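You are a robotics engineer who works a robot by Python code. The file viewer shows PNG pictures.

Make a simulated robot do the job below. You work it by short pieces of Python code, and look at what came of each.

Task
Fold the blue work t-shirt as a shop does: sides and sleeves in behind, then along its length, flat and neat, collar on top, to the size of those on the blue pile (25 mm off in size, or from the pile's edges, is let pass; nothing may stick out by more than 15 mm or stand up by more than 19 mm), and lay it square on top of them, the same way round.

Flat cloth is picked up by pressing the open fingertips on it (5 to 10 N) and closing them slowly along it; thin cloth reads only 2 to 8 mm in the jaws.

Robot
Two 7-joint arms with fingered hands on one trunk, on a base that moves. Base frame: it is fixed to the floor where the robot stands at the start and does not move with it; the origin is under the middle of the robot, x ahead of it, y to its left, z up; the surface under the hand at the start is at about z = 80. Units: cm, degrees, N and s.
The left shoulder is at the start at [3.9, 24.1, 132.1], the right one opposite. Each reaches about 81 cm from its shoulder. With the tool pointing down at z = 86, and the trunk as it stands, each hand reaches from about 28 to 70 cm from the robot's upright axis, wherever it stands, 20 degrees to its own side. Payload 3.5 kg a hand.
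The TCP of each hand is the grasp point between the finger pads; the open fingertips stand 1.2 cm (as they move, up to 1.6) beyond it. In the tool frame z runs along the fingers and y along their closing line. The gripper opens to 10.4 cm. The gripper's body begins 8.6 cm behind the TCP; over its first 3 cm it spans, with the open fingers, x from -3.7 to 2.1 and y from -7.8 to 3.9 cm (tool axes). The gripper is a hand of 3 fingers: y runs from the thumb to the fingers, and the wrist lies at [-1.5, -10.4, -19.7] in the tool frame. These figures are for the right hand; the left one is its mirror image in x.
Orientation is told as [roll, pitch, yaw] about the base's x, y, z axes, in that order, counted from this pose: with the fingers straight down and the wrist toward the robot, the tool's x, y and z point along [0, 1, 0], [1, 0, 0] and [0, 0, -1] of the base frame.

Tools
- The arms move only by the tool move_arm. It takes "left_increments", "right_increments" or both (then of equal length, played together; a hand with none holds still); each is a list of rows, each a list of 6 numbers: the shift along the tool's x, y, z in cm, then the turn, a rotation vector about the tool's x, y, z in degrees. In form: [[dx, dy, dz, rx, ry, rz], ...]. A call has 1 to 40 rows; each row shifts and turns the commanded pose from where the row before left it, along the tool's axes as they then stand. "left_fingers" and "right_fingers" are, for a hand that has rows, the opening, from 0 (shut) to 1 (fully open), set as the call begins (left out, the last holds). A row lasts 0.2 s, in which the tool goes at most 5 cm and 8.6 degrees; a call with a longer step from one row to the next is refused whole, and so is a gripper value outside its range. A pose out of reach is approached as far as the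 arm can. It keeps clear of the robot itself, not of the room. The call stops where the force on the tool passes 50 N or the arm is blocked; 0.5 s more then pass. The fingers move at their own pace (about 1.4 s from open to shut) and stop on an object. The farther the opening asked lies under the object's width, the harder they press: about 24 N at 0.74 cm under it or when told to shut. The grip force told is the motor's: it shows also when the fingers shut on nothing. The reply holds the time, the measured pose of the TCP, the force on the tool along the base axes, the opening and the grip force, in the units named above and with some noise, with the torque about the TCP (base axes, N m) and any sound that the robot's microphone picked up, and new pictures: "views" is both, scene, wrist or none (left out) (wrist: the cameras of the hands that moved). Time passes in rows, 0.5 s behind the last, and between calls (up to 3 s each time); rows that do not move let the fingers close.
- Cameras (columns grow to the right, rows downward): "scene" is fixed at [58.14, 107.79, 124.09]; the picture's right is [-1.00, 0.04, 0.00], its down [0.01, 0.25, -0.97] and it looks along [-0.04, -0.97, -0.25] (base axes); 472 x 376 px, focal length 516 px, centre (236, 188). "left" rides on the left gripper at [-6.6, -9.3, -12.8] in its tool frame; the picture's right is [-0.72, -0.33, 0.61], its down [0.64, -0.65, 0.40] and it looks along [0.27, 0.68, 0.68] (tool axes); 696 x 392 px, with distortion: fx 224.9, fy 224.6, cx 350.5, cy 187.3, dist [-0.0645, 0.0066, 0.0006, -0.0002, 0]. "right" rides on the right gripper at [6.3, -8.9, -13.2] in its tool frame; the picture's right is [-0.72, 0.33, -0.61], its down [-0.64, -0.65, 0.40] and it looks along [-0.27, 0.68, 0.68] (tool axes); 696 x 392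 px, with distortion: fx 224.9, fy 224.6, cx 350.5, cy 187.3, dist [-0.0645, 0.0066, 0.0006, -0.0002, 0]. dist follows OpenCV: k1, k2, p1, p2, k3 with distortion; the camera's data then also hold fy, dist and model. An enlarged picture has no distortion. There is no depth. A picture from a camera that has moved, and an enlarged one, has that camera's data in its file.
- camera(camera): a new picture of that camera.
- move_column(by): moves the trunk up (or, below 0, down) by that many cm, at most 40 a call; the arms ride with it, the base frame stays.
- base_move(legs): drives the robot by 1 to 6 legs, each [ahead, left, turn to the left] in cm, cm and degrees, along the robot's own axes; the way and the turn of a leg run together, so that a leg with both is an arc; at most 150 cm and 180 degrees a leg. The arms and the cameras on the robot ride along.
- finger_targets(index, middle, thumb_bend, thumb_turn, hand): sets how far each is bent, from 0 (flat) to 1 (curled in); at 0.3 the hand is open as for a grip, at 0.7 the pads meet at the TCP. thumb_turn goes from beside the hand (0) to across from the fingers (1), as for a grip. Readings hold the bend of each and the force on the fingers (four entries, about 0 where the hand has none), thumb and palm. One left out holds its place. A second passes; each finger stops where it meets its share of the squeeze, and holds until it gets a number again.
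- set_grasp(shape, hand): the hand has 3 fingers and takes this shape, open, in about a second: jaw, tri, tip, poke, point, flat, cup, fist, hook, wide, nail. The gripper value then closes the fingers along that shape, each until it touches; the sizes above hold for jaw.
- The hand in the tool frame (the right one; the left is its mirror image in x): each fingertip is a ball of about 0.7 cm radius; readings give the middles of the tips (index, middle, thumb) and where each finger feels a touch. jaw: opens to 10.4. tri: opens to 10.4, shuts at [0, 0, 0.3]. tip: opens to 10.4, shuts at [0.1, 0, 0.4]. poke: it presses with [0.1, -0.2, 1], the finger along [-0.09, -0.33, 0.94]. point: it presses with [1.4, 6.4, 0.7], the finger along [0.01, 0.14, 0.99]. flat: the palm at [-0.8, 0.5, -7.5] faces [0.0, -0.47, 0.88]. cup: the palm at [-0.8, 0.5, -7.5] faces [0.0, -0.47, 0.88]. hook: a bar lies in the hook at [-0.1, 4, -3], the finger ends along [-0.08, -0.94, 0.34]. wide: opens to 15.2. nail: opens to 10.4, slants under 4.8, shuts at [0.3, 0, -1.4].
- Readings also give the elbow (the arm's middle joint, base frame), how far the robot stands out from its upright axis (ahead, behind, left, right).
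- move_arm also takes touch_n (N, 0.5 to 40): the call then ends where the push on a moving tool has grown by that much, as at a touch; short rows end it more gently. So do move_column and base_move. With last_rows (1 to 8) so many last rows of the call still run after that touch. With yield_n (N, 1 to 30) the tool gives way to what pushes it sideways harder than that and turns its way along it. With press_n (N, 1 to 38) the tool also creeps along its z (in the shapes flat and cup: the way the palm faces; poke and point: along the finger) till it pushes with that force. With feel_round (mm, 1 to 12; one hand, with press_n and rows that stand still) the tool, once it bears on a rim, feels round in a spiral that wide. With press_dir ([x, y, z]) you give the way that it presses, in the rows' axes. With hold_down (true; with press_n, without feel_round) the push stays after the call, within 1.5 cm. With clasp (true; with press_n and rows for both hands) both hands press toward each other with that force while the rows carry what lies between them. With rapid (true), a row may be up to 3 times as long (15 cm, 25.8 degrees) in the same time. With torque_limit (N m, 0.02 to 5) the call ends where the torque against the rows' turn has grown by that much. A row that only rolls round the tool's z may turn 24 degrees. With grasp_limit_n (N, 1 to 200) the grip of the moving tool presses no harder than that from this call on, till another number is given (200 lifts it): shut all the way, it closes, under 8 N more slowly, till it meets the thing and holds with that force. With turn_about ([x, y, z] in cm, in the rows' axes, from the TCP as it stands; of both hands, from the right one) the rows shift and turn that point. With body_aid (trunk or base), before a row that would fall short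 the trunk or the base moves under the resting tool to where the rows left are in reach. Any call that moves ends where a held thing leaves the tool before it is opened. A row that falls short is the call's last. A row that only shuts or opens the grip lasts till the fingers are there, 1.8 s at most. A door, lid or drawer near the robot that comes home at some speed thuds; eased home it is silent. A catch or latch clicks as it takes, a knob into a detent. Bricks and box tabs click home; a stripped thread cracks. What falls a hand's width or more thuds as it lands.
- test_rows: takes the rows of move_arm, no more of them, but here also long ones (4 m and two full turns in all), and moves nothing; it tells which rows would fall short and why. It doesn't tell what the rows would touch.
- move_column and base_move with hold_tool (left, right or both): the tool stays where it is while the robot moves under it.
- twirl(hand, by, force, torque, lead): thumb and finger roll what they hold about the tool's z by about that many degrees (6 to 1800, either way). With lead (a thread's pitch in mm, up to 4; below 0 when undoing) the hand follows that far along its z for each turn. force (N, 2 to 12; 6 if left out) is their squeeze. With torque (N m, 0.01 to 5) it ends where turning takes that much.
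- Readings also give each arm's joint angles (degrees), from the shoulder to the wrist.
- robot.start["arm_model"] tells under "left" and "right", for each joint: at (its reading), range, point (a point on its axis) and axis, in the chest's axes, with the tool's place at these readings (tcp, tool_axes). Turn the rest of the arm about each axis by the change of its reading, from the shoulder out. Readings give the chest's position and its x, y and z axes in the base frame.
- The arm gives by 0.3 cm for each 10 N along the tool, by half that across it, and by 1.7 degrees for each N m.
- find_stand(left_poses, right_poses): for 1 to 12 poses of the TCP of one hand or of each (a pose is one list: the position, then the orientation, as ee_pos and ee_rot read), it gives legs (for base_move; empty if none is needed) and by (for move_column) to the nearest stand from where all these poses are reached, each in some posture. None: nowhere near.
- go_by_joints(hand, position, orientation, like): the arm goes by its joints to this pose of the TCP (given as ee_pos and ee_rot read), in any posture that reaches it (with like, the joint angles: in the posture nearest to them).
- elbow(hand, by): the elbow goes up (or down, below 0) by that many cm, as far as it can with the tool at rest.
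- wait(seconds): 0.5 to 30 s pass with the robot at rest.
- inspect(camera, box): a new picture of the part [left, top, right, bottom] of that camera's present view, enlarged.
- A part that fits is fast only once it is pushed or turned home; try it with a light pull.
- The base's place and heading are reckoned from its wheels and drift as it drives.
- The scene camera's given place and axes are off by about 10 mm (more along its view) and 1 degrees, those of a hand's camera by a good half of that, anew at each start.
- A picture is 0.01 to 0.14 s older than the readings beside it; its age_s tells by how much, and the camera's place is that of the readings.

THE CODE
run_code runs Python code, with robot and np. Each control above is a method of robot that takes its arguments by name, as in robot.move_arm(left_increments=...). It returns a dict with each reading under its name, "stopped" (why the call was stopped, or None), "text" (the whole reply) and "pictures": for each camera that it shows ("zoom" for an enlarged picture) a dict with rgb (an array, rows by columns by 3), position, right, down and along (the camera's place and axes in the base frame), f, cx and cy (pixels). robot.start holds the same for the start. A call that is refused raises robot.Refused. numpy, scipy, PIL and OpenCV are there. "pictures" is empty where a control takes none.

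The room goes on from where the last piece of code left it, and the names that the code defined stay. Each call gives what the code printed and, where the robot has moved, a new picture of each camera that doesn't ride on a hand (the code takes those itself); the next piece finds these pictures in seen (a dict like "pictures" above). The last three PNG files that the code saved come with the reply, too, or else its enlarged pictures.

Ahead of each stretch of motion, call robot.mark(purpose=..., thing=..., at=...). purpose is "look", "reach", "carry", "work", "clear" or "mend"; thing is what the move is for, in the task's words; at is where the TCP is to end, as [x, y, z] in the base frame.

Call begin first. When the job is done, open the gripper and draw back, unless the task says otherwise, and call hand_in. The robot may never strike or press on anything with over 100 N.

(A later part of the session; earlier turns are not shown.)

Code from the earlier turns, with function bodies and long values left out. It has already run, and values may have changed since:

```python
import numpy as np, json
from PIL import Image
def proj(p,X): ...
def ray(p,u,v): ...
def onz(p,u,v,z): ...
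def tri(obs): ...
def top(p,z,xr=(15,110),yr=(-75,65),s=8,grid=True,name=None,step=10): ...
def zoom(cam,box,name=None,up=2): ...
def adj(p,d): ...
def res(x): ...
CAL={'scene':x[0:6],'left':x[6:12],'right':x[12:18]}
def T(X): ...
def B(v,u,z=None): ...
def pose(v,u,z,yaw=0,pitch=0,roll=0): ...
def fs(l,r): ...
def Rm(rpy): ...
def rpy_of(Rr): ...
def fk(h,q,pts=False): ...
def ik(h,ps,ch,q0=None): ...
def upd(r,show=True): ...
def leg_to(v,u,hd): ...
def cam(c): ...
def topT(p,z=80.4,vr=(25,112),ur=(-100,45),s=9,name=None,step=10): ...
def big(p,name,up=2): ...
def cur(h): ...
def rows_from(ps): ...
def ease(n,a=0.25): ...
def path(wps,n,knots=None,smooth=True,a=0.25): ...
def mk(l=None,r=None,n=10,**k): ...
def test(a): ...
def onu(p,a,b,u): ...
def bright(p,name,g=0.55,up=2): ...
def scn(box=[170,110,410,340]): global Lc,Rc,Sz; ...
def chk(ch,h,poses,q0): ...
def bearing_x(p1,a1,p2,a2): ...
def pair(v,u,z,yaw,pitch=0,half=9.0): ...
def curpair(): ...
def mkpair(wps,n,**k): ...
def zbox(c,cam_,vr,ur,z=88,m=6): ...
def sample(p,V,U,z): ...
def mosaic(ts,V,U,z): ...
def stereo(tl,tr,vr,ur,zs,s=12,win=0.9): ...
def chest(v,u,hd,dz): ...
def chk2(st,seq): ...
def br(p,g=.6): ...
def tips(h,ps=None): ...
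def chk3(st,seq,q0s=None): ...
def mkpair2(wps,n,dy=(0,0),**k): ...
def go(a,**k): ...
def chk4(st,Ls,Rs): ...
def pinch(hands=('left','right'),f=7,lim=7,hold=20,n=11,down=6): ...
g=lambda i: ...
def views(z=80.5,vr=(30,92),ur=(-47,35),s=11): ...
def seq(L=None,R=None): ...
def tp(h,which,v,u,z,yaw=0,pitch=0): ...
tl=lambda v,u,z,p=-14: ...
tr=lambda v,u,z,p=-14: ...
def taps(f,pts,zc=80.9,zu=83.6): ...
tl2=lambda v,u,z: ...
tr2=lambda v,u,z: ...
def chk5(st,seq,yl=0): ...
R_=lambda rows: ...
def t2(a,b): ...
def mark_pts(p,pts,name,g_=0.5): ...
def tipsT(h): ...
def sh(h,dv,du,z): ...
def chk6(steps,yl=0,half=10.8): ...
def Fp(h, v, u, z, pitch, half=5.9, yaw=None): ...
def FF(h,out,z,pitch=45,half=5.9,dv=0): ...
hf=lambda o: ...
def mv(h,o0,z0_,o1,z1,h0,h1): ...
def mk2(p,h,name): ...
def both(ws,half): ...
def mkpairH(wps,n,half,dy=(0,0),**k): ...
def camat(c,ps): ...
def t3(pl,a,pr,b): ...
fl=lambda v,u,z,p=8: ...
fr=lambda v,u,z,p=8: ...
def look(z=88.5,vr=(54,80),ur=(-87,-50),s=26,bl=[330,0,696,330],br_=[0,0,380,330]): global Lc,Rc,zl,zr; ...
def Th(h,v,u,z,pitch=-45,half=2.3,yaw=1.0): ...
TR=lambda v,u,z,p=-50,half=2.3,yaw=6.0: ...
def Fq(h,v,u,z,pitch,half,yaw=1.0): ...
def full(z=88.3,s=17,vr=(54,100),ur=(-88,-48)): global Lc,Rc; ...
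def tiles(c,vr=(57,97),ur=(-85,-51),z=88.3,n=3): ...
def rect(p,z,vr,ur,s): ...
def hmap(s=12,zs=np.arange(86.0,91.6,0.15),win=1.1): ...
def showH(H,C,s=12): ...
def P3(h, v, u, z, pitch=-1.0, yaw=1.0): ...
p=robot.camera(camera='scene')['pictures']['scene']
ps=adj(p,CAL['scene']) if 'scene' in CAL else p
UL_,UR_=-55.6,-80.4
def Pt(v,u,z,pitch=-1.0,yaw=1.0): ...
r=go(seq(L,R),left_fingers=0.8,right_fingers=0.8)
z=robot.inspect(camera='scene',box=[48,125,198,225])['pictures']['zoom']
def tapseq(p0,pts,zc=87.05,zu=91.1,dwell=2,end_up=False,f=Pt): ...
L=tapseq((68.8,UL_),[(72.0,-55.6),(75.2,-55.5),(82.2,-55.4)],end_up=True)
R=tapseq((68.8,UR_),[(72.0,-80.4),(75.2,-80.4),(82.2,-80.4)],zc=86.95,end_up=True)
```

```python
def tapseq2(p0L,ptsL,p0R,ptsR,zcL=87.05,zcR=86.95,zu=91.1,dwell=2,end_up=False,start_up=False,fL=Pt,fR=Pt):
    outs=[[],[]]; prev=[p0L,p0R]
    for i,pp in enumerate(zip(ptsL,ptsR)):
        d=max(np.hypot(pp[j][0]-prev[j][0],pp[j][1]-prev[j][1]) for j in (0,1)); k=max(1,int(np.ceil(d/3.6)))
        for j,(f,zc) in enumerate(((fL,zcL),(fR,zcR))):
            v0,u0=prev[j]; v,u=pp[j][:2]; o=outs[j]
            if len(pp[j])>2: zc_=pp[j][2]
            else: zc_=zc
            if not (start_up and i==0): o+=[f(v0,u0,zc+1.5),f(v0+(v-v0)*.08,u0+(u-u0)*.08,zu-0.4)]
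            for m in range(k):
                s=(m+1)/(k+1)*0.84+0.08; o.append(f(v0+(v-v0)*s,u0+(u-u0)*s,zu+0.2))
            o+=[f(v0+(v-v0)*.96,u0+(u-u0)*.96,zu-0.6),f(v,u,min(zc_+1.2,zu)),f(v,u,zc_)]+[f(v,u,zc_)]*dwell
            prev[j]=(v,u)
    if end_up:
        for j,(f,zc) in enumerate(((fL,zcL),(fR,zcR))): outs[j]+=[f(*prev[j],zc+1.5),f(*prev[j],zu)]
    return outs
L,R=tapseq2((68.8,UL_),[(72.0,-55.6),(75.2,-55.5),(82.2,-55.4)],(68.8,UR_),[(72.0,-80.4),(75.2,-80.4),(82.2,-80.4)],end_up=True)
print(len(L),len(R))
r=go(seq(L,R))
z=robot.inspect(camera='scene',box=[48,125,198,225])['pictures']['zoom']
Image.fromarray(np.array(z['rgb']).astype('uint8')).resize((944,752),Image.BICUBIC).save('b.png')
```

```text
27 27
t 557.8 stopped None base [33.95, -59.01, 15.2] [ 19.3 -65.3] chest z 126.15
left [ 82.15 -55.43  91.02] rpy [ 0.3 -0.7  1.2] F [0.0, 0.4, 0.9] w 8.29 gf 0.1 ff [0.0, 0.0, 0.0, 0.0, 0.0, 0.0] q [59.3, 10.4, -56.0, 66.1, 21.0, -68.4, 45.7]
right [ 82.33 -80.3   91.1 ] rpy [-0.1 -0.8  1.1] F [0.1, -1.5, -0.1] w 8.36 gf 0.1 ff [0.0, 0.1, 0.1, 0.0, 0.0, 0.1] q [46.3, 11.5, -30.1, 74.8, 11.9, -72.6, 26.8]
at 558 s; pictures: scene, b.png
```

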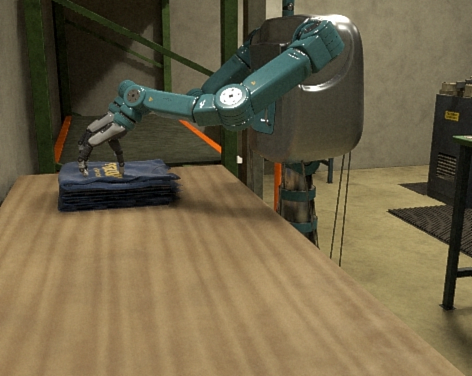

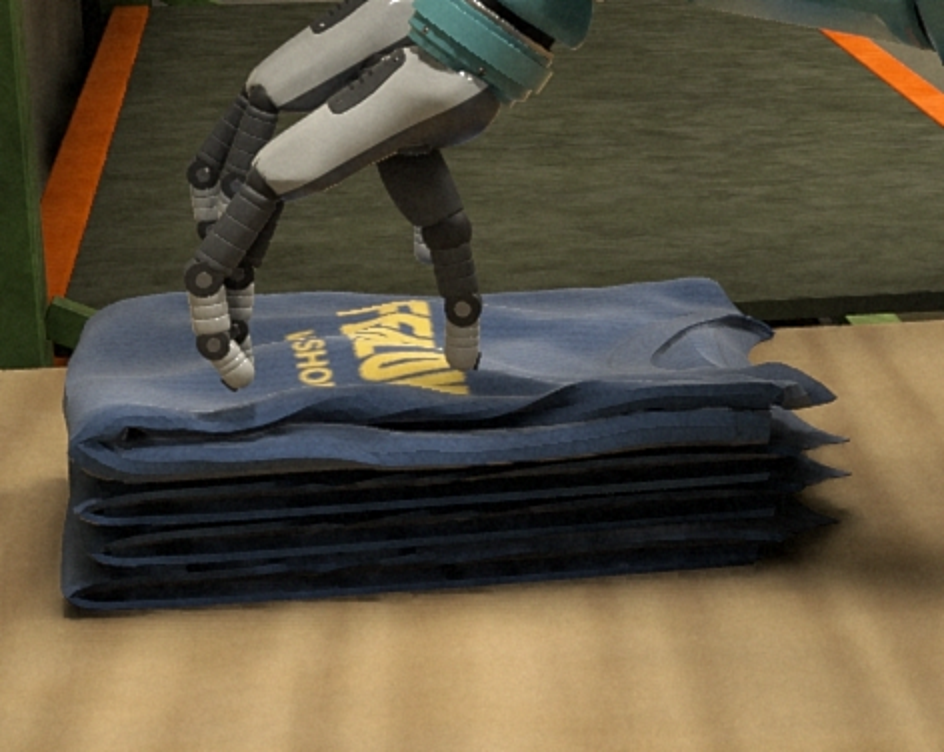

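```python
za=zoom('scene',[54,160,124,216]); zb_=zoom('scene',[112,155,186,214])
W=Image.new('RGB',(1888,752))
for i,p_ in enumerate((za,zb_)):
    a=(255*(p_['rgb']/255.)**0.6).astype(np.uint8); W.paste(Image.fromarray(a).resize((944,752),Image.BICUBIC),(944*i,0))
W.save('a.png')
Lc=cam('left');Rc=cam('right')
W=Image.new('RGB',(1392,1568))
for i,p_ in enumerate((Lc,Rc)):
    a=(255*(p_['rgb']/255.)**0.7).astype(np.uint8); W.paste(Image.fromarray(a).resize((1392,784),Image.BICUBIC),(0,784*i))
W.save('b.png')
print(CAL.keys())
```

```text
dict_keys(['scene', 'left', 'right'])
at 558 s; pictures: a.png, b.png
```

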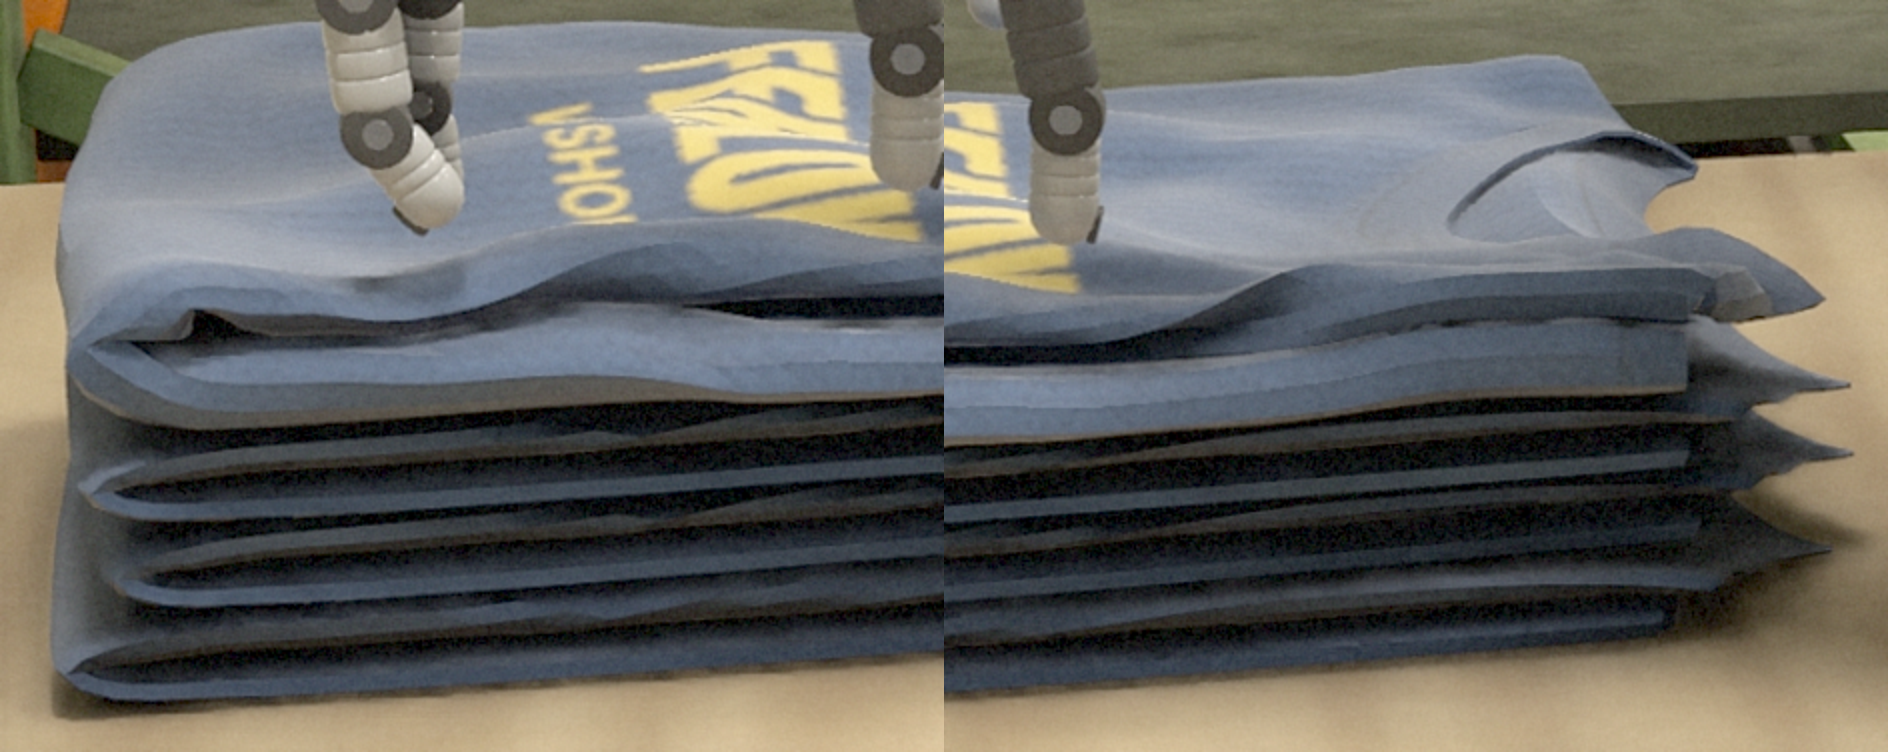

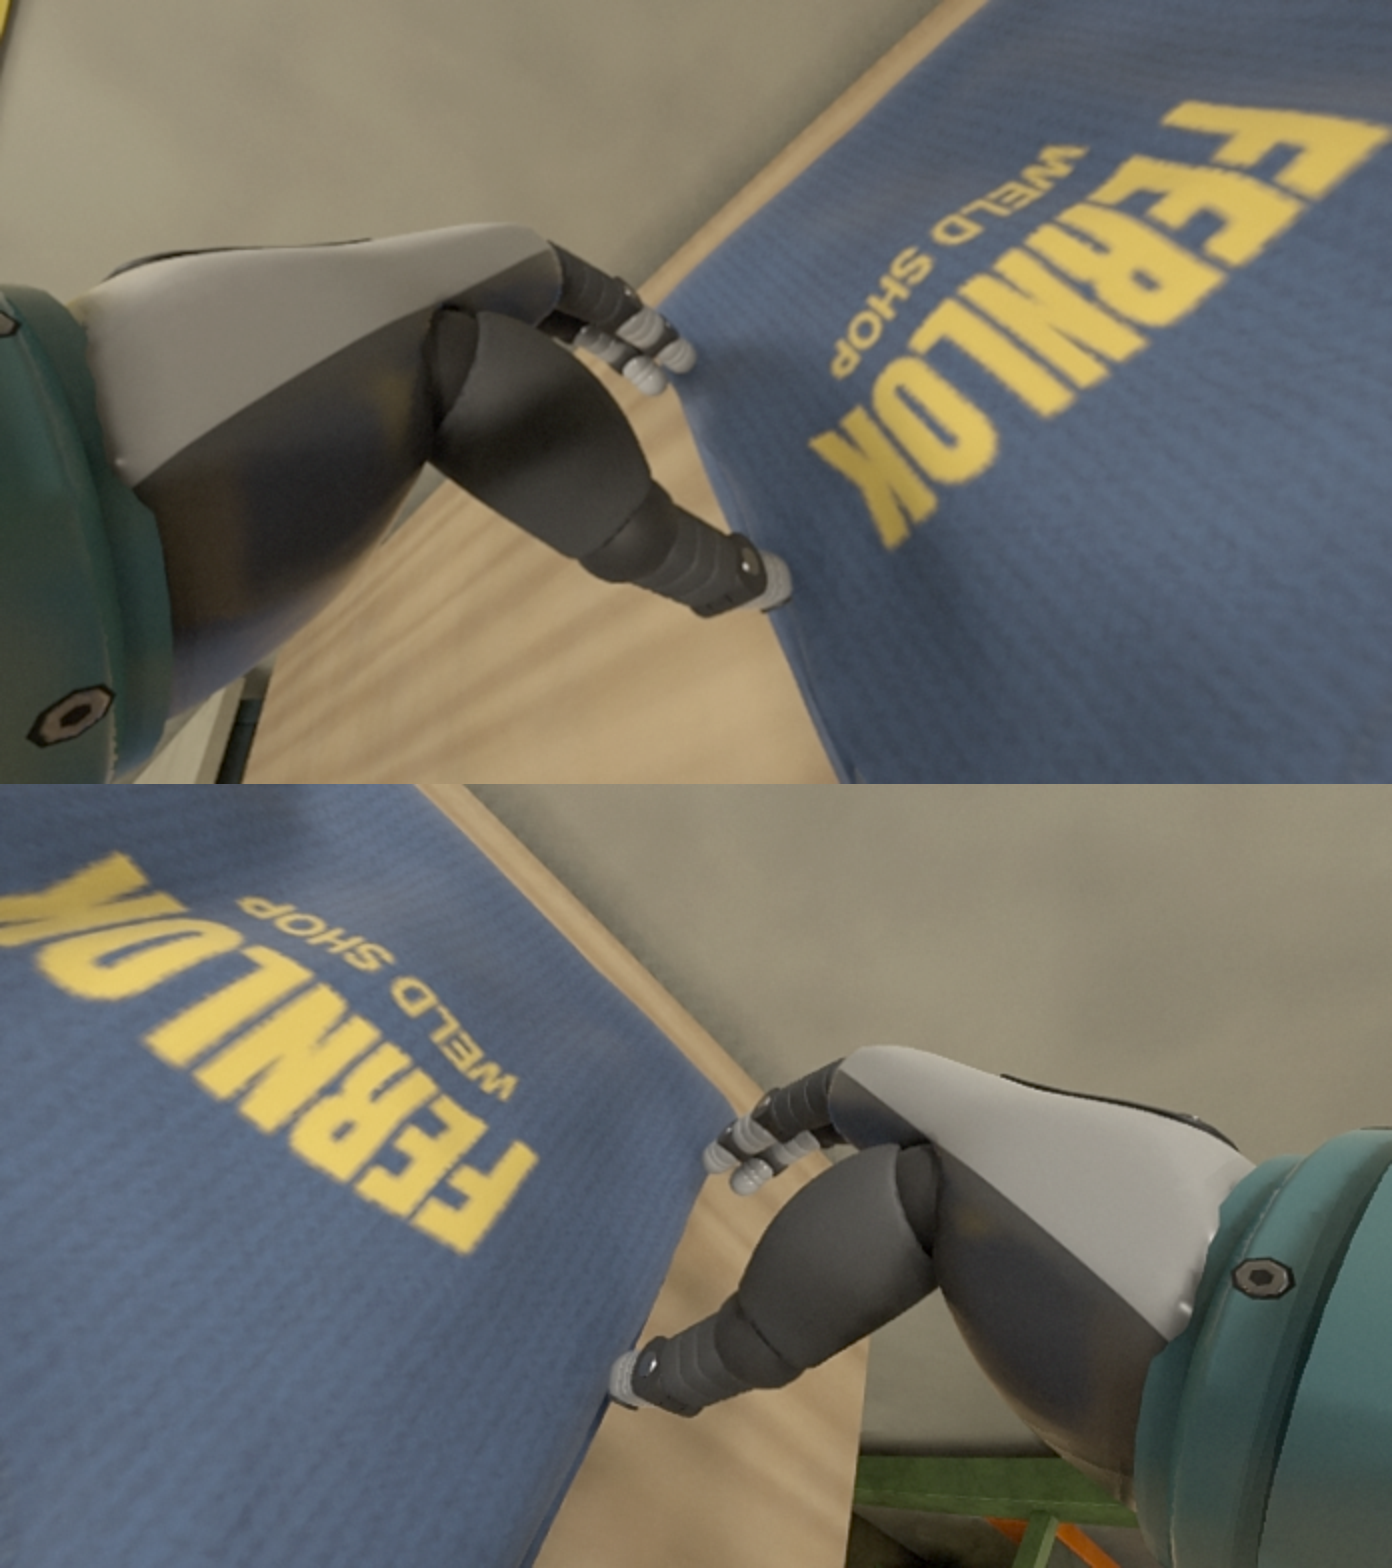

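```python
A=adj(za,CAL['scene']); Bz=adj(zb_,CAL['scene'])
print(za['rgb'].shape,zb_['rgb'].shape)
def pt(p,x,y,u):
    s=p['rgb'].shape[1]/944; sy=p['rgb'].shape[0]/752
    return (onu(p,x*s,y*sy,u)+np.array([1.65,1,-0.4])).round(1)
print('table/pile bottom left',pt(A,150,705,-55.4),'shirt bottom',pt(A,200,430,-55.2),pt(A,700,400,-55.2),pt(Bz,650,390,-55.2))
print('left top',[pt(A,x,y,-56.6) for x,y in ((180,255),(400,277),(600,228),(750,218),(900,240))],[pt(Bz,x,y,-56.6) for x,y in ((150,295),(400,262),(650,255))])
print('right sil',[pt(A,x,y,-81.3) for x,y in ((130,62),(200,35),(300,24),(500,22),(700,33),(830,33))],[pt(Bz,x,y,-81.8) for x,y in ((30,95),(200,90),(400,80),(550,62),(620,57))])
```

```text
(376, 472, 3) (376, 472, 3)
table/pile bottom left [ 93.3 -54.4  79.9] shirt bottom [ 91.9 -54.2  85.8] [ 81.8 -54.2  85.8] [ 65.8 -54.2  86. ]
left top [array([ 92. , -55.6,  89.2]), array([ 87.7, -55.6,  88.5]), array([ 83.6, -55.6,  89.3]), array([ 80.6, -55.6,  89.3]), array([ 77.5, -55.6,  88.7])] [array([ 76.7, -55.6,  88.5]), array([ 71.1, -55.6,  89. ]), array([ 65.5, -55.6,  88.8])]
right sil [array([ 94.2, -80.3,  88.2]), array([ 92.6, -80.3,  88.8]), array([ 90.3, -80.3,  88.9]), array([ 85.6, -80.3,  88.8]), array([ 80.9, -80.3,  88.2]), array([ 77.9, -80.3,  88.1])] [array([ 78.3, -80.8,  88. ]), array([ 73.9, -80.8,  87.9]), array([ 68.8, -80.8,  87.9]), array([ 64.8, -80.8,  88.2]), array([ 63. , -80.8,  88.2])]
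at 558 s; pictures: none, as the robot has not moved
```

```python
robot.mark(purpose='work',thing='blue work t-shirt',at=B(88.2,-55.3,87.4).tolist())
r=upd(robot.move_column(by=-5.5,hold_tool='both'))
L,R=tapseq2((82.2,-55.4),[(85.3,-55.4),(88.2,-55.3)],(82.2,-80.4),[(85.3,-80.4),(88.2,-80.5)],start_up=True)
r=go(seq(L,R))
for h in ('left','right'): print(h,tips(h).tolist())
z=robot.inspect(camera='scene',box=[48,125,198,225])['pictures']['zoom']
Image.fromarray(np.array(z['rgb']).astype('uint8')).resize((944,752),Image.BICUBIC).save('b.png')
```

```text
t 559.2 stopped None base [33.95, -59.01, 15.2] [ 19.3 -65.3] chest z 120.57
left [ 82.15 -55.41  91.05] rpy [ 0.3 -0.8  1.1] F [-0.2, 0.4, 0.6] w 8.32 gf 0.0 ff [0.1, 0.1, 0.1, 0.1, 0.1, 0.0] q [64.3, 13.6, -54.9, 77.0, 23.9, -78.5, 46.9]
right [ 82.28 -80.33  91.2 ] rpy [-0.1 -0.8  1. ] F [-0.4, -1.4, -0.9] w 8.36 gf 0.1 ff [0.1, 0.1, 0.0, 0.0, 0.1, 0.0] q [50.4, 13.2, -28.9, 85.0, 13.8, -83.6, 27.3]
t 562.3 stopped None base [33.95, -59.01, 15.2] [ 19.3 -65.3] chest z 120.66
left [ 88.18 -55.25  87.67] rpy [ 0.1 -1.2  0.7] F [-0.3, 0.6, 6.0] w 8.32 gf 0.0 ff [0.0, 0.0, 0.0, 0.1, 0.0, 0.0] q [69.2, 3.5, -53.5, 47.4, 24.4, -61.3, 37.5]
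right [ 88.2  -80.42  87.68] rpy [-0.1 -1.1  1.1] F [-0.3, -1.7, 7.0] w 8.29 gf 0.1 ff [0.1, 0.0, 0.1, 0.1, 0.0, 0.0] q [59.0, 9.4, -32.7, 59.3, 16.1, -67.0, 24.6]
left [[93.0, -55.8, 87.4], [93.1, -54.1, 87.4], [83.2, -55.2, 87.3]]
right [[93.1, -79.7, 87.3], [93.2, -81.5, 87.4], [83.2, -80.5, 87.3]]
at 562 s; pictures: scene, b.png
```

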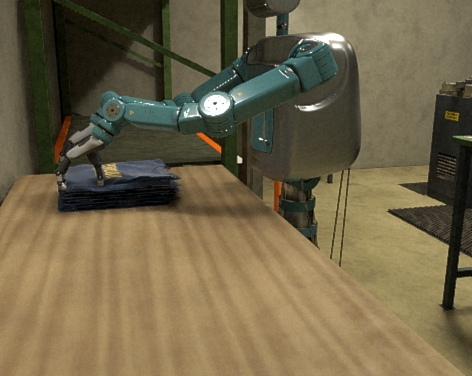

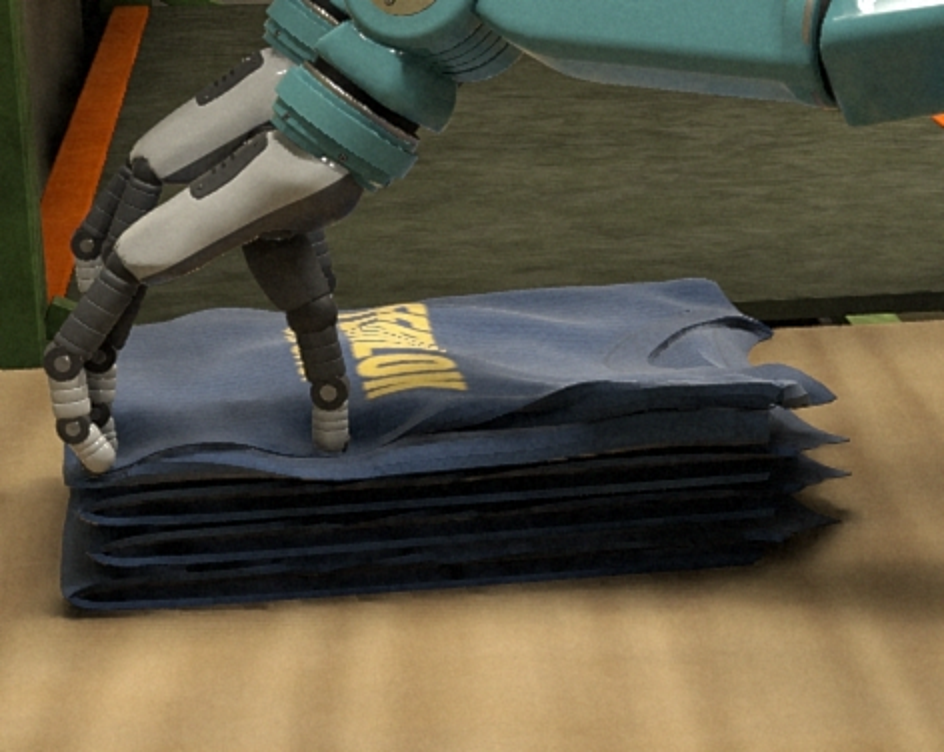

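```python
robot.mark(purpose='work',thing='blue work t-shirt',at=B(88.2,-64.6,87.4).tolist())
L,R=tapseq2((88.2,-55.3),[(88.2,-58.4),(88.2,-61.5),(88.2,-64.6)],(88.2,-80.5),[(88.2,-77.3),(86.6,-79.2),(86.6,-82.6,91.1)],end_up=True)
R[-2]=R[-1]
test(seq(L,R))
r=go(seq(L,R))
z=robot.inspect(camera='scene',box=[48,125,198,225])['pictures']['zoom']
Image.fromarray(np.array(z['rgb']).astype('uint8')).resize((944,752),Image.BICUBIC).save('b.png')
```

```text
every row is in reach
left fingertips at the last pose, as now bent (base frame): [[105.7, -41.7, 90.8], [105.4, -40.0, 90.8], [96.1, -43.6, 90.8]]
right fingertips at the last pose, as now bent (base frame): [[108.0, -58.4, 90.6], [108.5, -60.0, 90.6], [98.6, -61.5, 90.6]]
t 568.0 stopped None base [33.95, -59.01, 15.2] [ 19.3 -65.3] chest z 120.66
left [ 88.31 -64.62  91.13] rpy [-0.2 -0.8  1.1] F [-0.4, 0.2, 0.8] w 8.25 gf 0.2 ff [0.1, 0.0, 0.0, 0.1, 0.1, 0.1] q [84.3, -10.4, -80.6, 28.5, 46.6, -55.9, 47.9]
right [ 86.55 -82.67  90.96] rpy [ 0.1 -0.8  1. ] F [-0.4, -1.4, -0.2] w 8.21 gf 0.0 ff [0.0, 0.0, 0.1, 0.1, 0.0, 0.0] q [57.6, 14.5, -31.4, 70.7, 19.1, -75.2, 24.6]
at 568 s; pictures: scene, b.png
```

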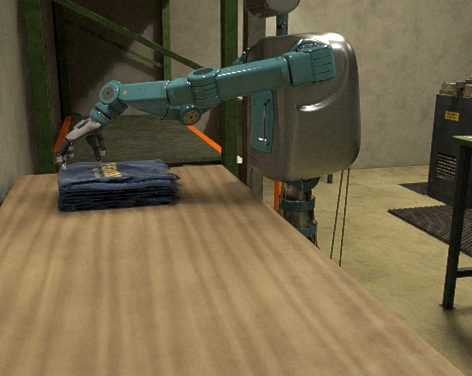

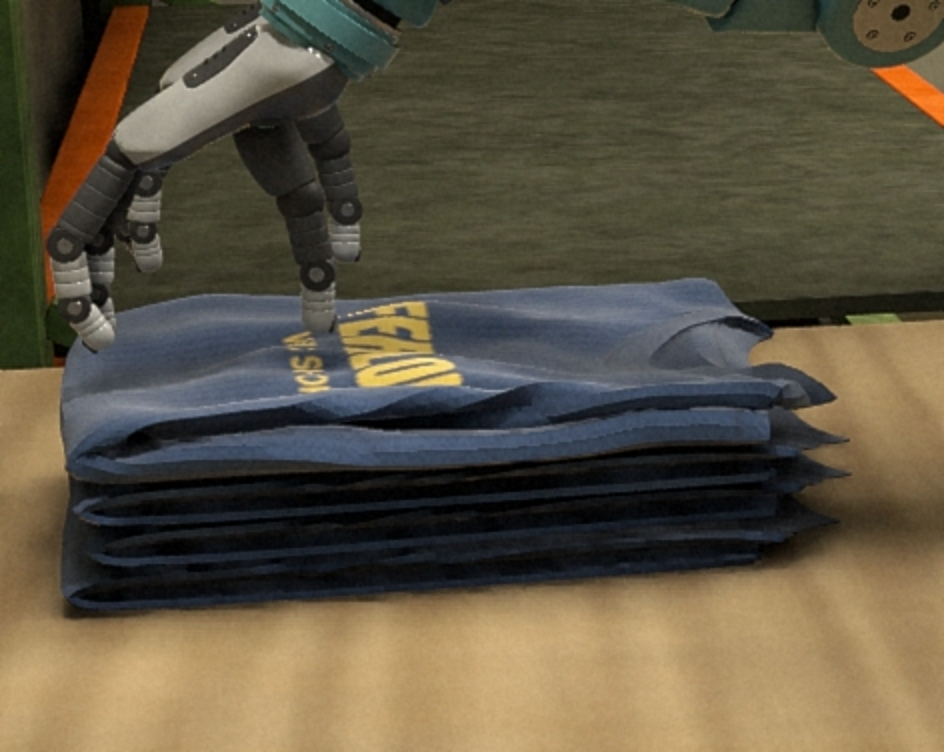

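```python
robot.mark(purpose='work',thing='blue work t-shirt',at=B(88.2,-67.9,87.4).tolist())
L,R=tapseq2((88.2,-64.6),[(86.2,-56.6),(86.2,-53.3,91.1),(86.2,-50.2,91.1)],(86.6,-82.6),[(88.2,-74.2),(88.2,-71.1),(88.2,-67.9)],start_up=True,end_up=True)
# the left hand stays up once it is off the shirt
for i,p_ in enumerate(L):
    if T(p_[:3])[1]>-54.5: L[i]=Pt(*T(p_[:3])[:2],91.3)
print(len(L)); test(seq(L,R))
r=go(seq(L,R))
z=robot.inspect(camera='scene',box=[48,125,198,225])['pictures']['zoom']
Image.fromarray(np.array(z['rgb']).astype('uint8')).resize((944,752),Image.BICUBIC).save('b.png')
```

```text
26
every row is in reach
left fingertips at the last pose, as now bent (base frame): [[100.3, -28.1, 91.3], [99.9, -26.5, 91.4], [90.6, -30.0, 91.3]]
right fingertips at the last pose, as now bent (base frame): [[106.2, -43.6, 91.1], [106.6, -45.3, 91.1], [96.9, -46.7, 91.0]]
t 573.7 stopped None base [33.95, -59.01, 15.2] [ 19.3 -65.3] chest z 120.66
left [ 86.15 -50.14  91.62] rpy [ 0.2 -1.   1.1] F [-0.4, 0.5, 0.6] w 8.47 gf 0.0 ff [0.0, 0.0, 0.1, 0.0, 0.0, 0.0] q [81.2, 21.5, -79.5, 66.7, 45.7, -62.0, 51.3]
right [ 88.28 -67.9   91.42] rpy [ 0.1 -1.   1. ] F [-0.1, -1.3, -0.7] w 8.18 gf 0.0 ff [0.0, 0.1, 0.0, 0.0, 0.1, 0.1] q [74.4, -0.7, -57.3, 46.4, 25.9, -66.3, 43.2]
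at 574 s; pictures: scene, b.png
```

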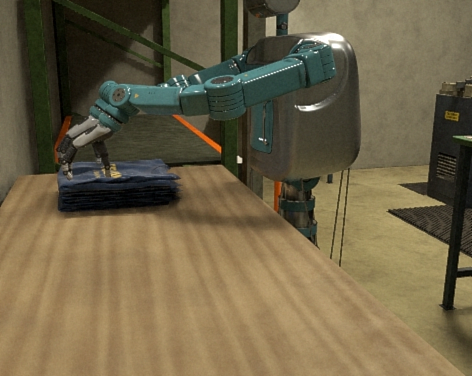

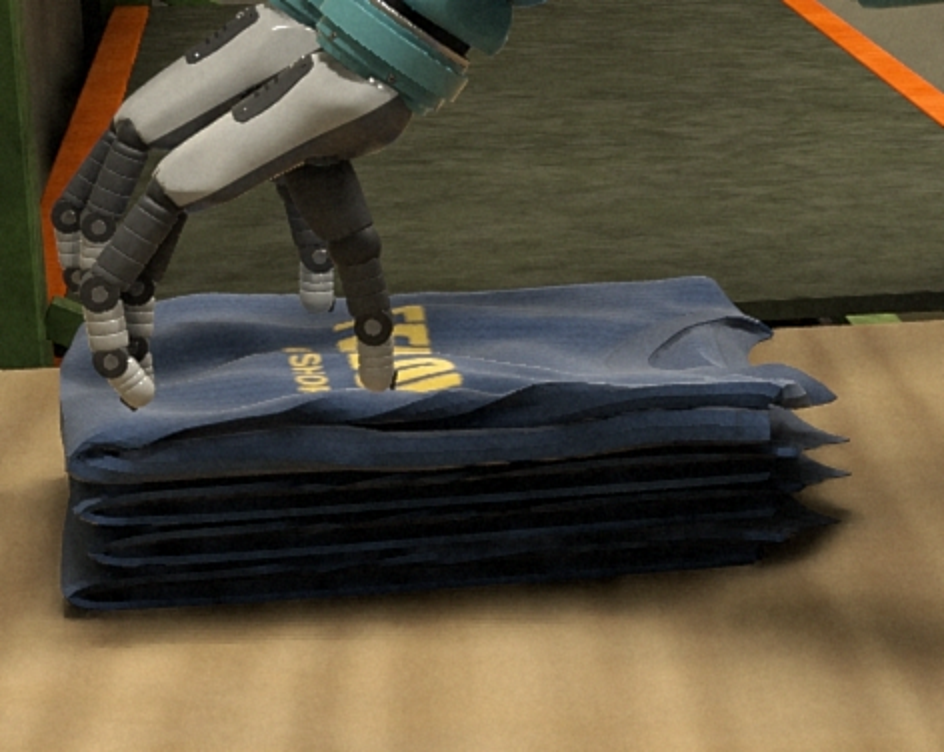

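```python
def sideview():
    global A,Bz
    za=zoom('scene',[54,160,124,216]); zb_=zoom('scene',[112,155,186,214])
    W=Image.new('RGB',(1888,752))
    for i,p_ in enumerate((za,zb_)):
        a=(255*(p_['rgb']/255.)**0.6).astype(np.uint8); W.paste(Image.fromarray(a).resize((944,752),Image.BICUBIC),(944*i,0))
    W.save('a.png'); A=adj(za,CAL['scene']); Bz=adj(zb_,CAL['scene'])
def handview(name='b.png'):
    global Lc,Rc
    Lc=cam('left');Rc=cam('right')
    W=Image.new('RGB',(1392,1568))
    for i,p_ in enumerate((Lc,Rc)):
        a=(255*(p_['rgb']/255.)**0.7).astype(np.uint8); W.paste(Image.fromarray(a).resize((1392,784),Image.BICUBIC),(0,784*i))
    W.save(name)
sideview(); handview()
```

```text
at 574 s; pictures: a.png, b.png
```

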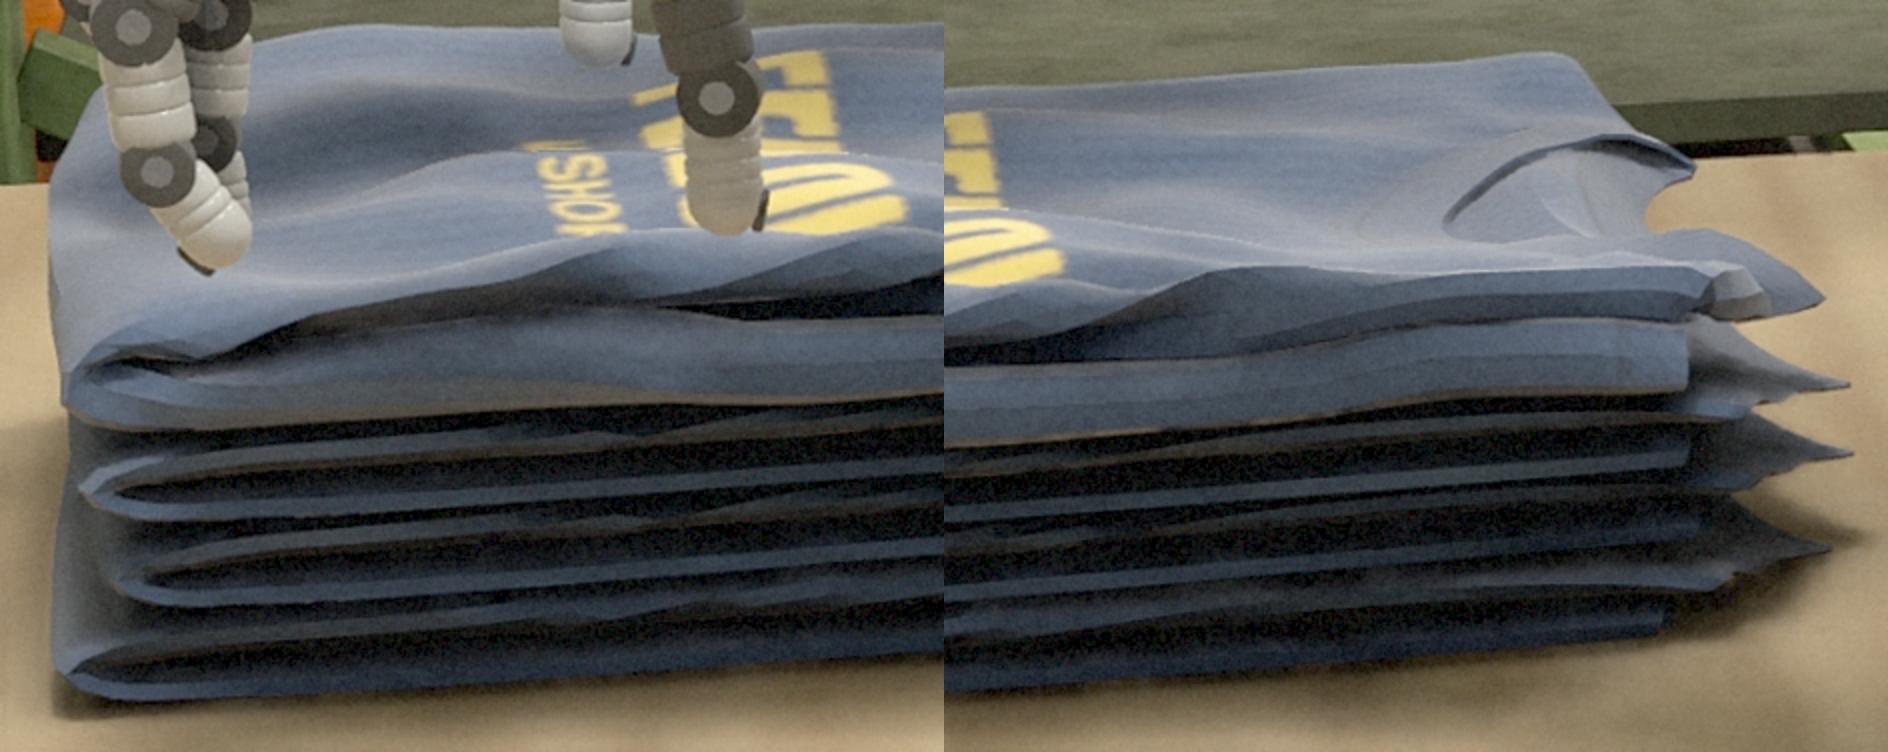

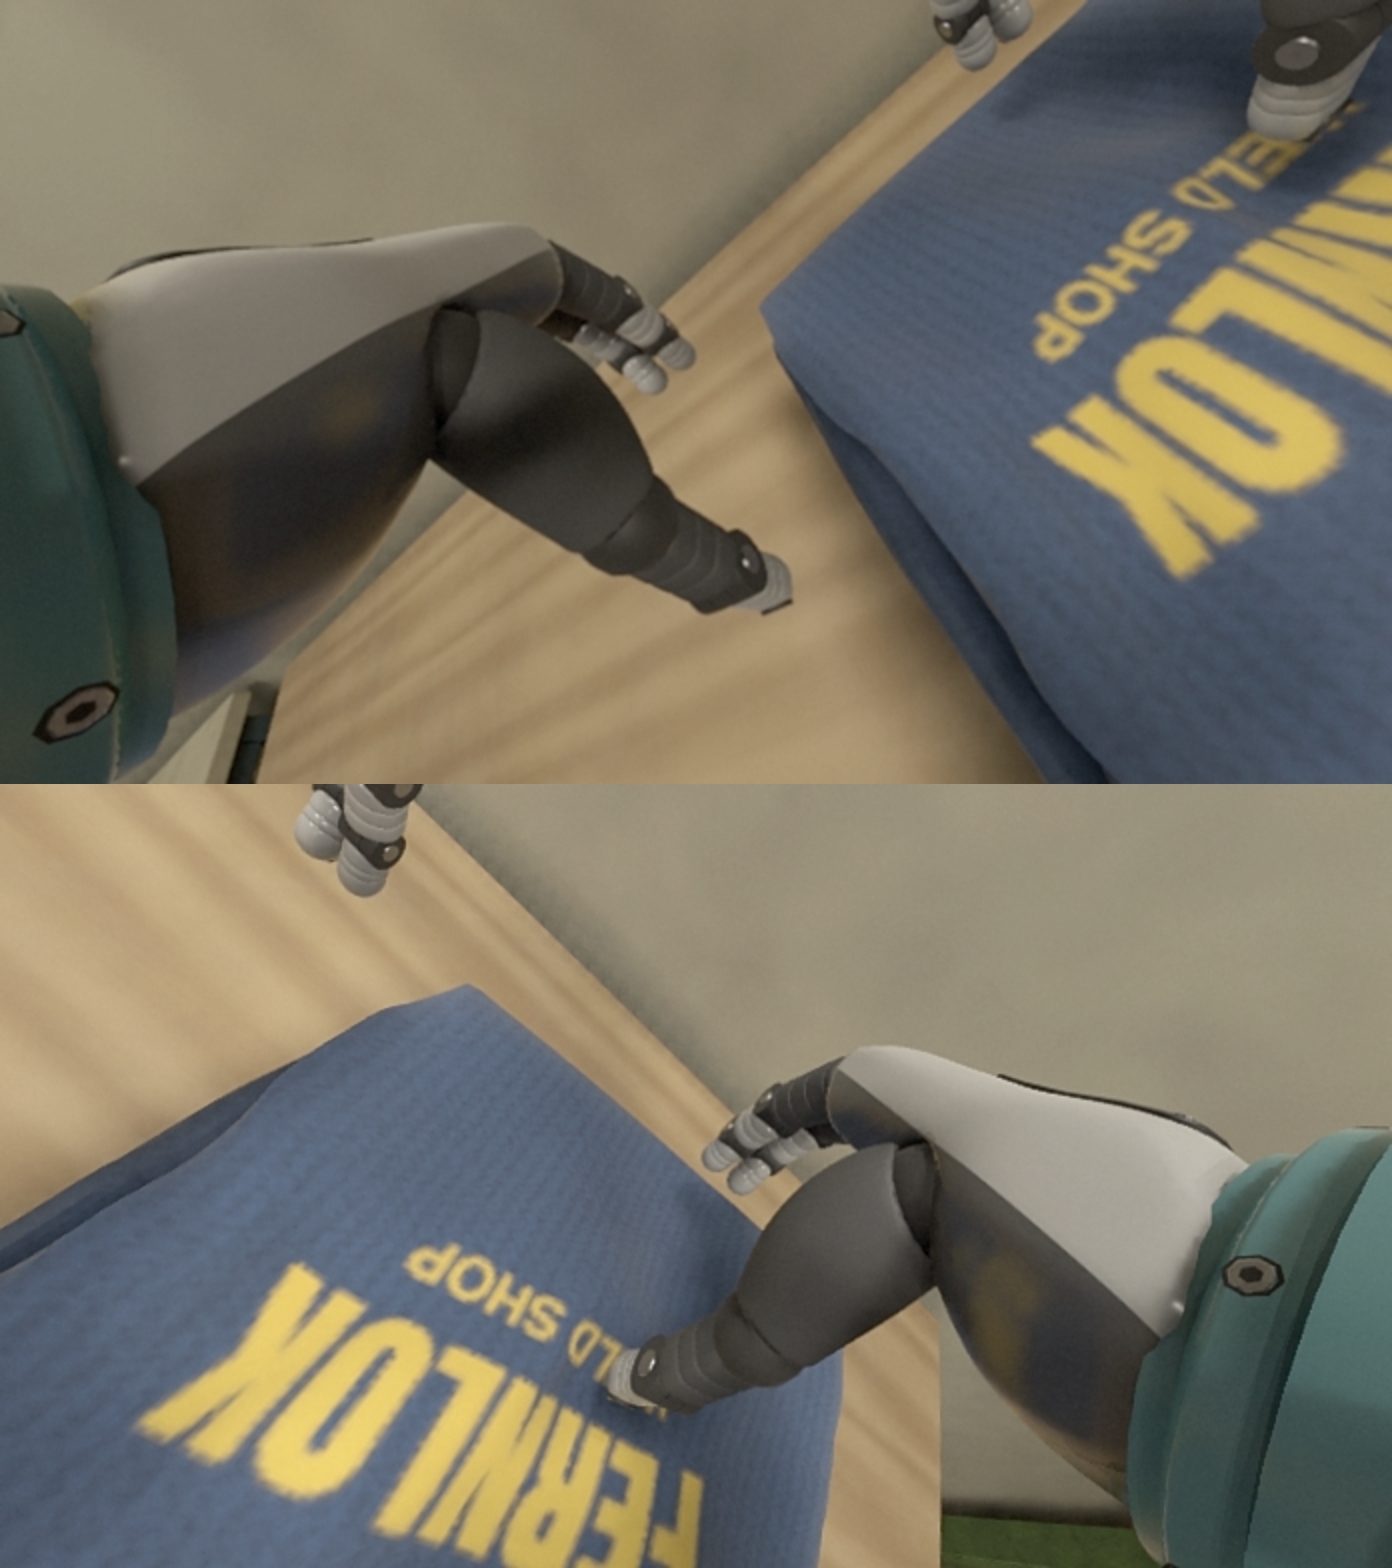

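```python
for x,y in ((762,305),(778,350),(840,425),(870,450),(915,510),(960,570),(1000,625),(1040,690),(1100,765)):
    print((x,y),[T(onz(Lc,x/2,y/2,z)).round(1).tolist() for z in (87.5,88.8)])
print()
for x,y in ((470,985),(385,1010),(300,1058),(245,1110),(200,1155),(100,1208),(5,1265)):
    print((x,y),[T(onz(Rc,x/2,(y-784)/2,z)).round(1).tolist() for z in (87.5,88.8)])
print('far edge',[T(onz(Lc,x/2,y/2,87.0)).round(1).tolist() for x,y in ((762,305),(900,175),(1080,10))],[T(onz(Rc,x/2,(y-784)/2,87.0)).round(1).tolist() for x,y in ((470,985),(600,1095),(700,1178),(760,1225))])
print('left top',[pt(A,x,y,-57.2) for x,y in ((180,310),(400,280),(600,235),(820,233),(900,228))],[pt(Bz,x,y,-57.2) for x,y in ((150,290),(300,268),(650,260))])
print('ridge',[pt(A,600,152,u) for u in (-63,-65,-67)])
print('right sil',[pt(A,x,y,-80.3) for x,y in ((300,30),(400,25),(600,33),(900,24))],[pt(Bz,x,y,-80.8) for x,y in ((30,88),(200,80),(400,68),(600,52))])
```

```text
(762, 305) [[94.9, -54.6, 87.5], [93.5, -54.8, 88.8]]
(778, 350) [[91.7, -54.0, 87.5], [90.5, -54.2, 88.8]]
(840, 425) [[86.3, -54.4, 87.5], [85.6, -54.6, 88.8]]
(870, 450) [[84.7, -54.8, 87.5], [84.1, -55.0, 88.8]]
(915, 510) [[82.0, -54.9, 87.5], [81.6, -55.0, 88.8]]
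(960, 570) [[79.7, -55.0, 87.5], [79.5, -55.1, 88.8]]
(1000, 625) [[78.0, -55.0, 87.5], [77.9, -55.1, 88.8]]
(1040, 690) [[76.3, -54.9, 87.5], [76.3, -55.0, 88.8]]
(1100, 765) [[74.4, -55.1, 87.5], [74.6, -55.2, 88.8]]

(470, 985) [[94.5, -54.4, 87.5], [93.3, -55.0, 88.8]]
(385, 1010) [[90.4, -53.7, 87.5], [89.5, -54.4, 88.8]]
(300, 1058) [[86.6, -53.8, 87.5], [86.0, -54.5, 88.8]]
(245, 1110) [[84.1, -54.4, 87.5], [83.7, -55.0, 88.8]]
(200, 1155) [[82.4, -54.9, 87.5], [82.1, -55.4, 88.8]]
(100, 1208) [[80.0, -54.7, 87.5], [79.9, -55.3, 88.8]]
(5, 1265) [[78.1, -54.7, 87.5], [78.1, -55.3, 88.8]]
far edge [[95.5, -54.6, 87.0], [96.1, -64.2, 87.0], [96.5, -75.4, 87.0]] [[95.0, -54.2, 87.0], [95.3, -62.2, 87.0], [95.8, -69.3, 87.0], [96.2, -74.2, 87.0]]
left top [array([ 92.2, -56.2,  87.9]), array([ 87.7, -56.2,  88.3]), array([ 83.6, -56.2,  89. ]), array([ 79.1, -56.2,  88.8]), array([ 77.4, -56.2,  88.8])] [array([ 76.7, -56.2,  88.5]), array([ 73.3, -56.2,  88.8]), array([ 65.4, -56.2,  88.5])]
ridge [array([ 83.5, -62. ,  89.5]), array([ 83.5, -64. ,  89.1]), array([ 83.5, -66. ,  88.6])]
right sil [array([ 90.2, -79.3,  89. ]), array([ 87.9, -79.3,  89. ]), array([ 83.3, -79.3,  88.6]), array([ 76.2, -79.3,  88.4])] [array([ 78.3, -79.8,  88.4]), array([ 74. , -79.8,  88.4]), array([ 68.8, -79.8,  88.4]), array([ 63.6, -79.8,  88.6])]
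at 574 s; pictures: none, as the robot has not moved
```

```python
robot.mark(purpose='work',thing='blue work t-shirt',at=B(76.3,-57,87.4).tolist())
L,R=tapseq2((86.2,-50.2),[(82.4,-57.1),(79.3,-57.2),(76.3,-57.1)],(88.2,-67.9),[(84.6,-78.2),(81.6,-78.2),(78.6,-78.0)],start_up=True,end_up=True)
print(len(L)); test(seq(L,R))
r=go(seq(L,R))
sideview()
```

```text
27
every row is in reach
left fingertips at the last pose, as now bent (base frame): [[92.4, -37.2, 91.1], [92.0, -35.5, 91.2], [82.7, -39.1, 91.1]]
right fingertips at the last pose, as now bent (base frame): [[99.2, -55.7, 91.1], [99.6, -57.4, 91.1], [89.7, -58.8, 91.0]]
t 579.7 stopped None base [33.95, -59.01, 15.2] [ 19.3 -65.3] chest z 120.68
left [ 76.31 -57.12  91.45] rpy [-0.2 -0.9  1.1] F [-0.1, 0.3, 0.1] w 8.44 gf 0.1 ff [0.0, 0.1, 0.1, 0.0, 0.0, 0.1] q [78.0, 23.5, -82.0, 93.6, 36.8, -77.6, 71.8]
right [ 78.6  -77.96  91.42] rpy [ 0.1 -1.1  1. ] F [0.0, -1.4, -0.7] w 8.44 gf 0.0 ff [0.1, 0.0, 0.1, 0.0, 0.0, 0.0] q [59.4, 26.6, -54.2, 94.8, 26.9, -82.3, 50.7]
at 580 s; pictures: scene, a.png
```

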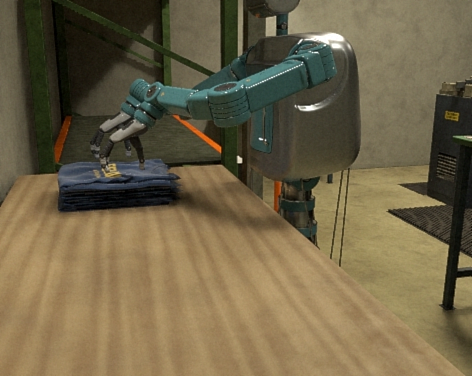

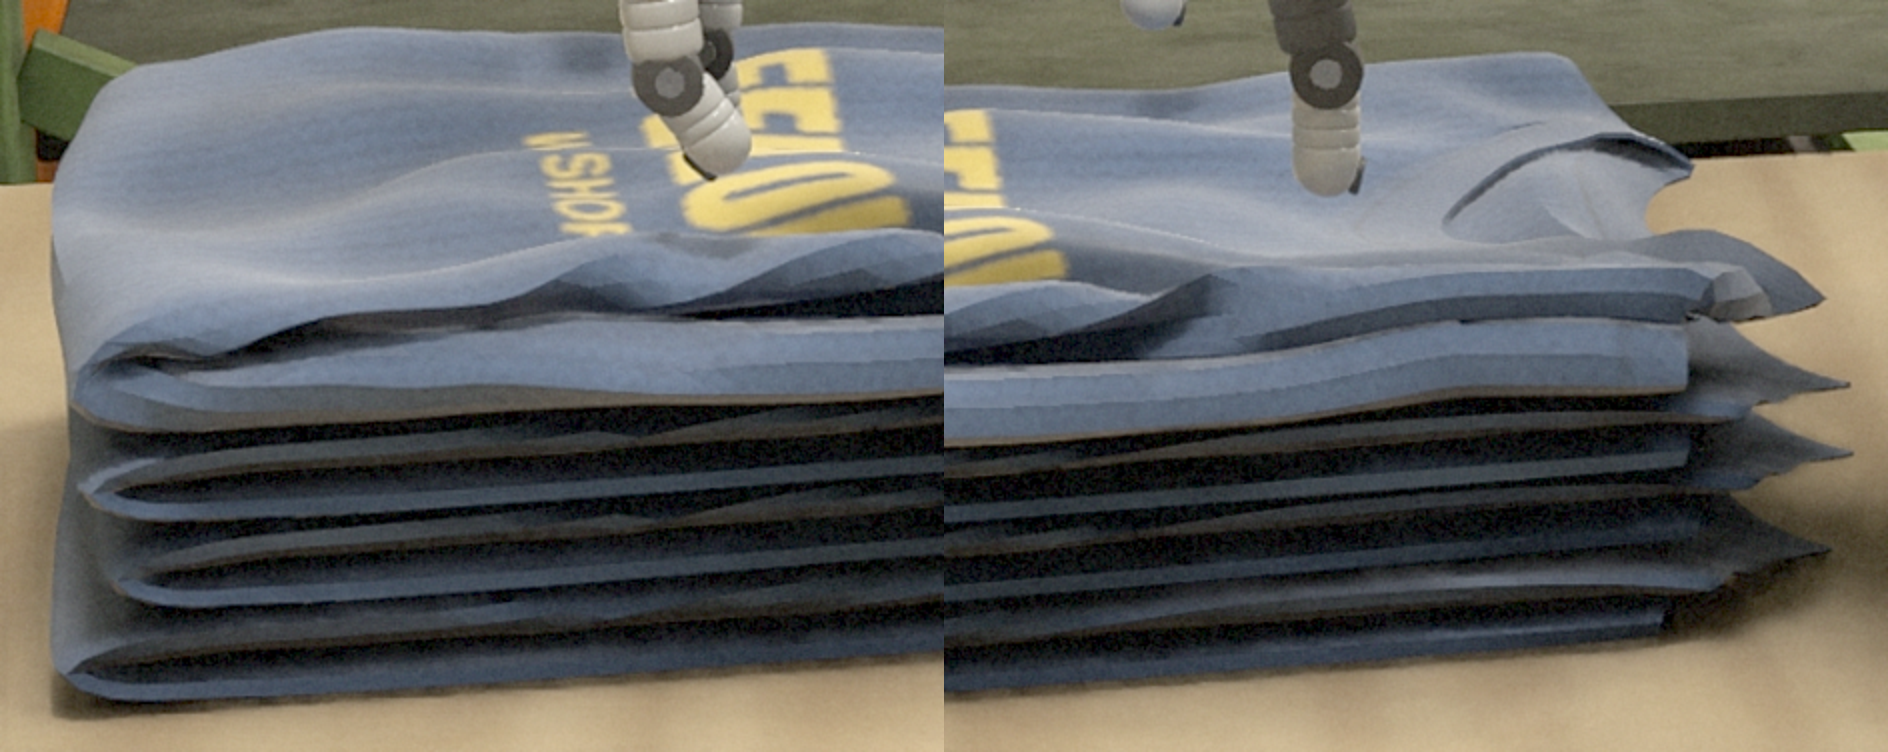

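```python
handview()
def tiles2(c,vr=(72,97),ur=(-81,-55),z=88.3):
    p=Lc if c=='left' else Rc; out=[]
    for (v0,v1) in ((72,80),(80,88),(88,97)):
        for (u0,u1) in ((-81,-68),(-68,-55)):
            P=np.array([proj(p,B(v,u,z)) for v in (v0-2,v1+2) for u in (u0-2,u1+2)]); P=P[~np.isnan(P).any(1)]
            b=[max(0,int(P[:,0].min())),max(0,int(P[:,1].min())),min(696,int(P[:,0].max())+1),min(392,int(P[:,1].max())+1)]
            out.append(((v0,v1,u0,u1),adj(zoom(c,b),CAL[c])))
    return out
_t=tiles; tiles=tiles2
try:
    Hm,Cm=hmap(); showH(Hm,Cm)
finally: tiles=_t
```

```text
v\u   -55   -57   -59   -61   -63   -65   -67   -69   -71   -73   -75   -77   -79   -81
   93      .     .  86.8  86.8  86.8  89.3  89.3  89.2  89.3     .     .     .     .     .
   91   90.8  90.8     .  88.3  90.2  90.2  90.1  89.9  89.9  90.1  90.1  90.2     .     .
   89      .     .     .  90.7  90.5  91.1  91.0  90.8  91.0  91.0  89.3  90.4     .     .
   87      .     .     .  91.6  91.4     .     .     .     .     .     .     .     .     .
   85      .     .     .     .     .     .     .  90.1  88.4  88.6  89.0     .     .     .
   83      .  88.3  88.0  87.8     .     .     .  88.3  88.4  89.0  89.2  88.9  88.9     .
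   81      .  88.0  87.8  88.0  88.6  88.9  88.7  88.3  88.4  89.2  89.5  89.3     .     .
   79      .  87.5  87.7     .  88.7  88.9  88.3  88.1  88.4  89.2  89.6  89.6     .     .
   77      .     .  87.5     .  88.7  88.7  88.3  88.1  88.3  89.2  89.8     .     .     .
   75      .  89.3     .     .  88.1     .  90.2  88.0  88.1  89.3     .     .     .     .
   73      .     .     .     .     .  87.5  87.5  87.8  88.0     .     .     .     .     .
   71      .     .     .     .     .     .     .     .     .     .     .     .     .     .
   69      .     .     .     .     .     .     .     .     .     .     .     .     .     .
   67      .     .     .     .     .     .     .     .     .     .     .     .     .     .
   65      .     .     .     .     .     .     .     .     .     .     .     .     .     .
   63      .     .     .     .     .     .     .     .     .     .     .     .     .     .
   61      .     .     .     .     .     .     .     .     .     .     .     .     .     .
at 580 s; pictures: b.png
```

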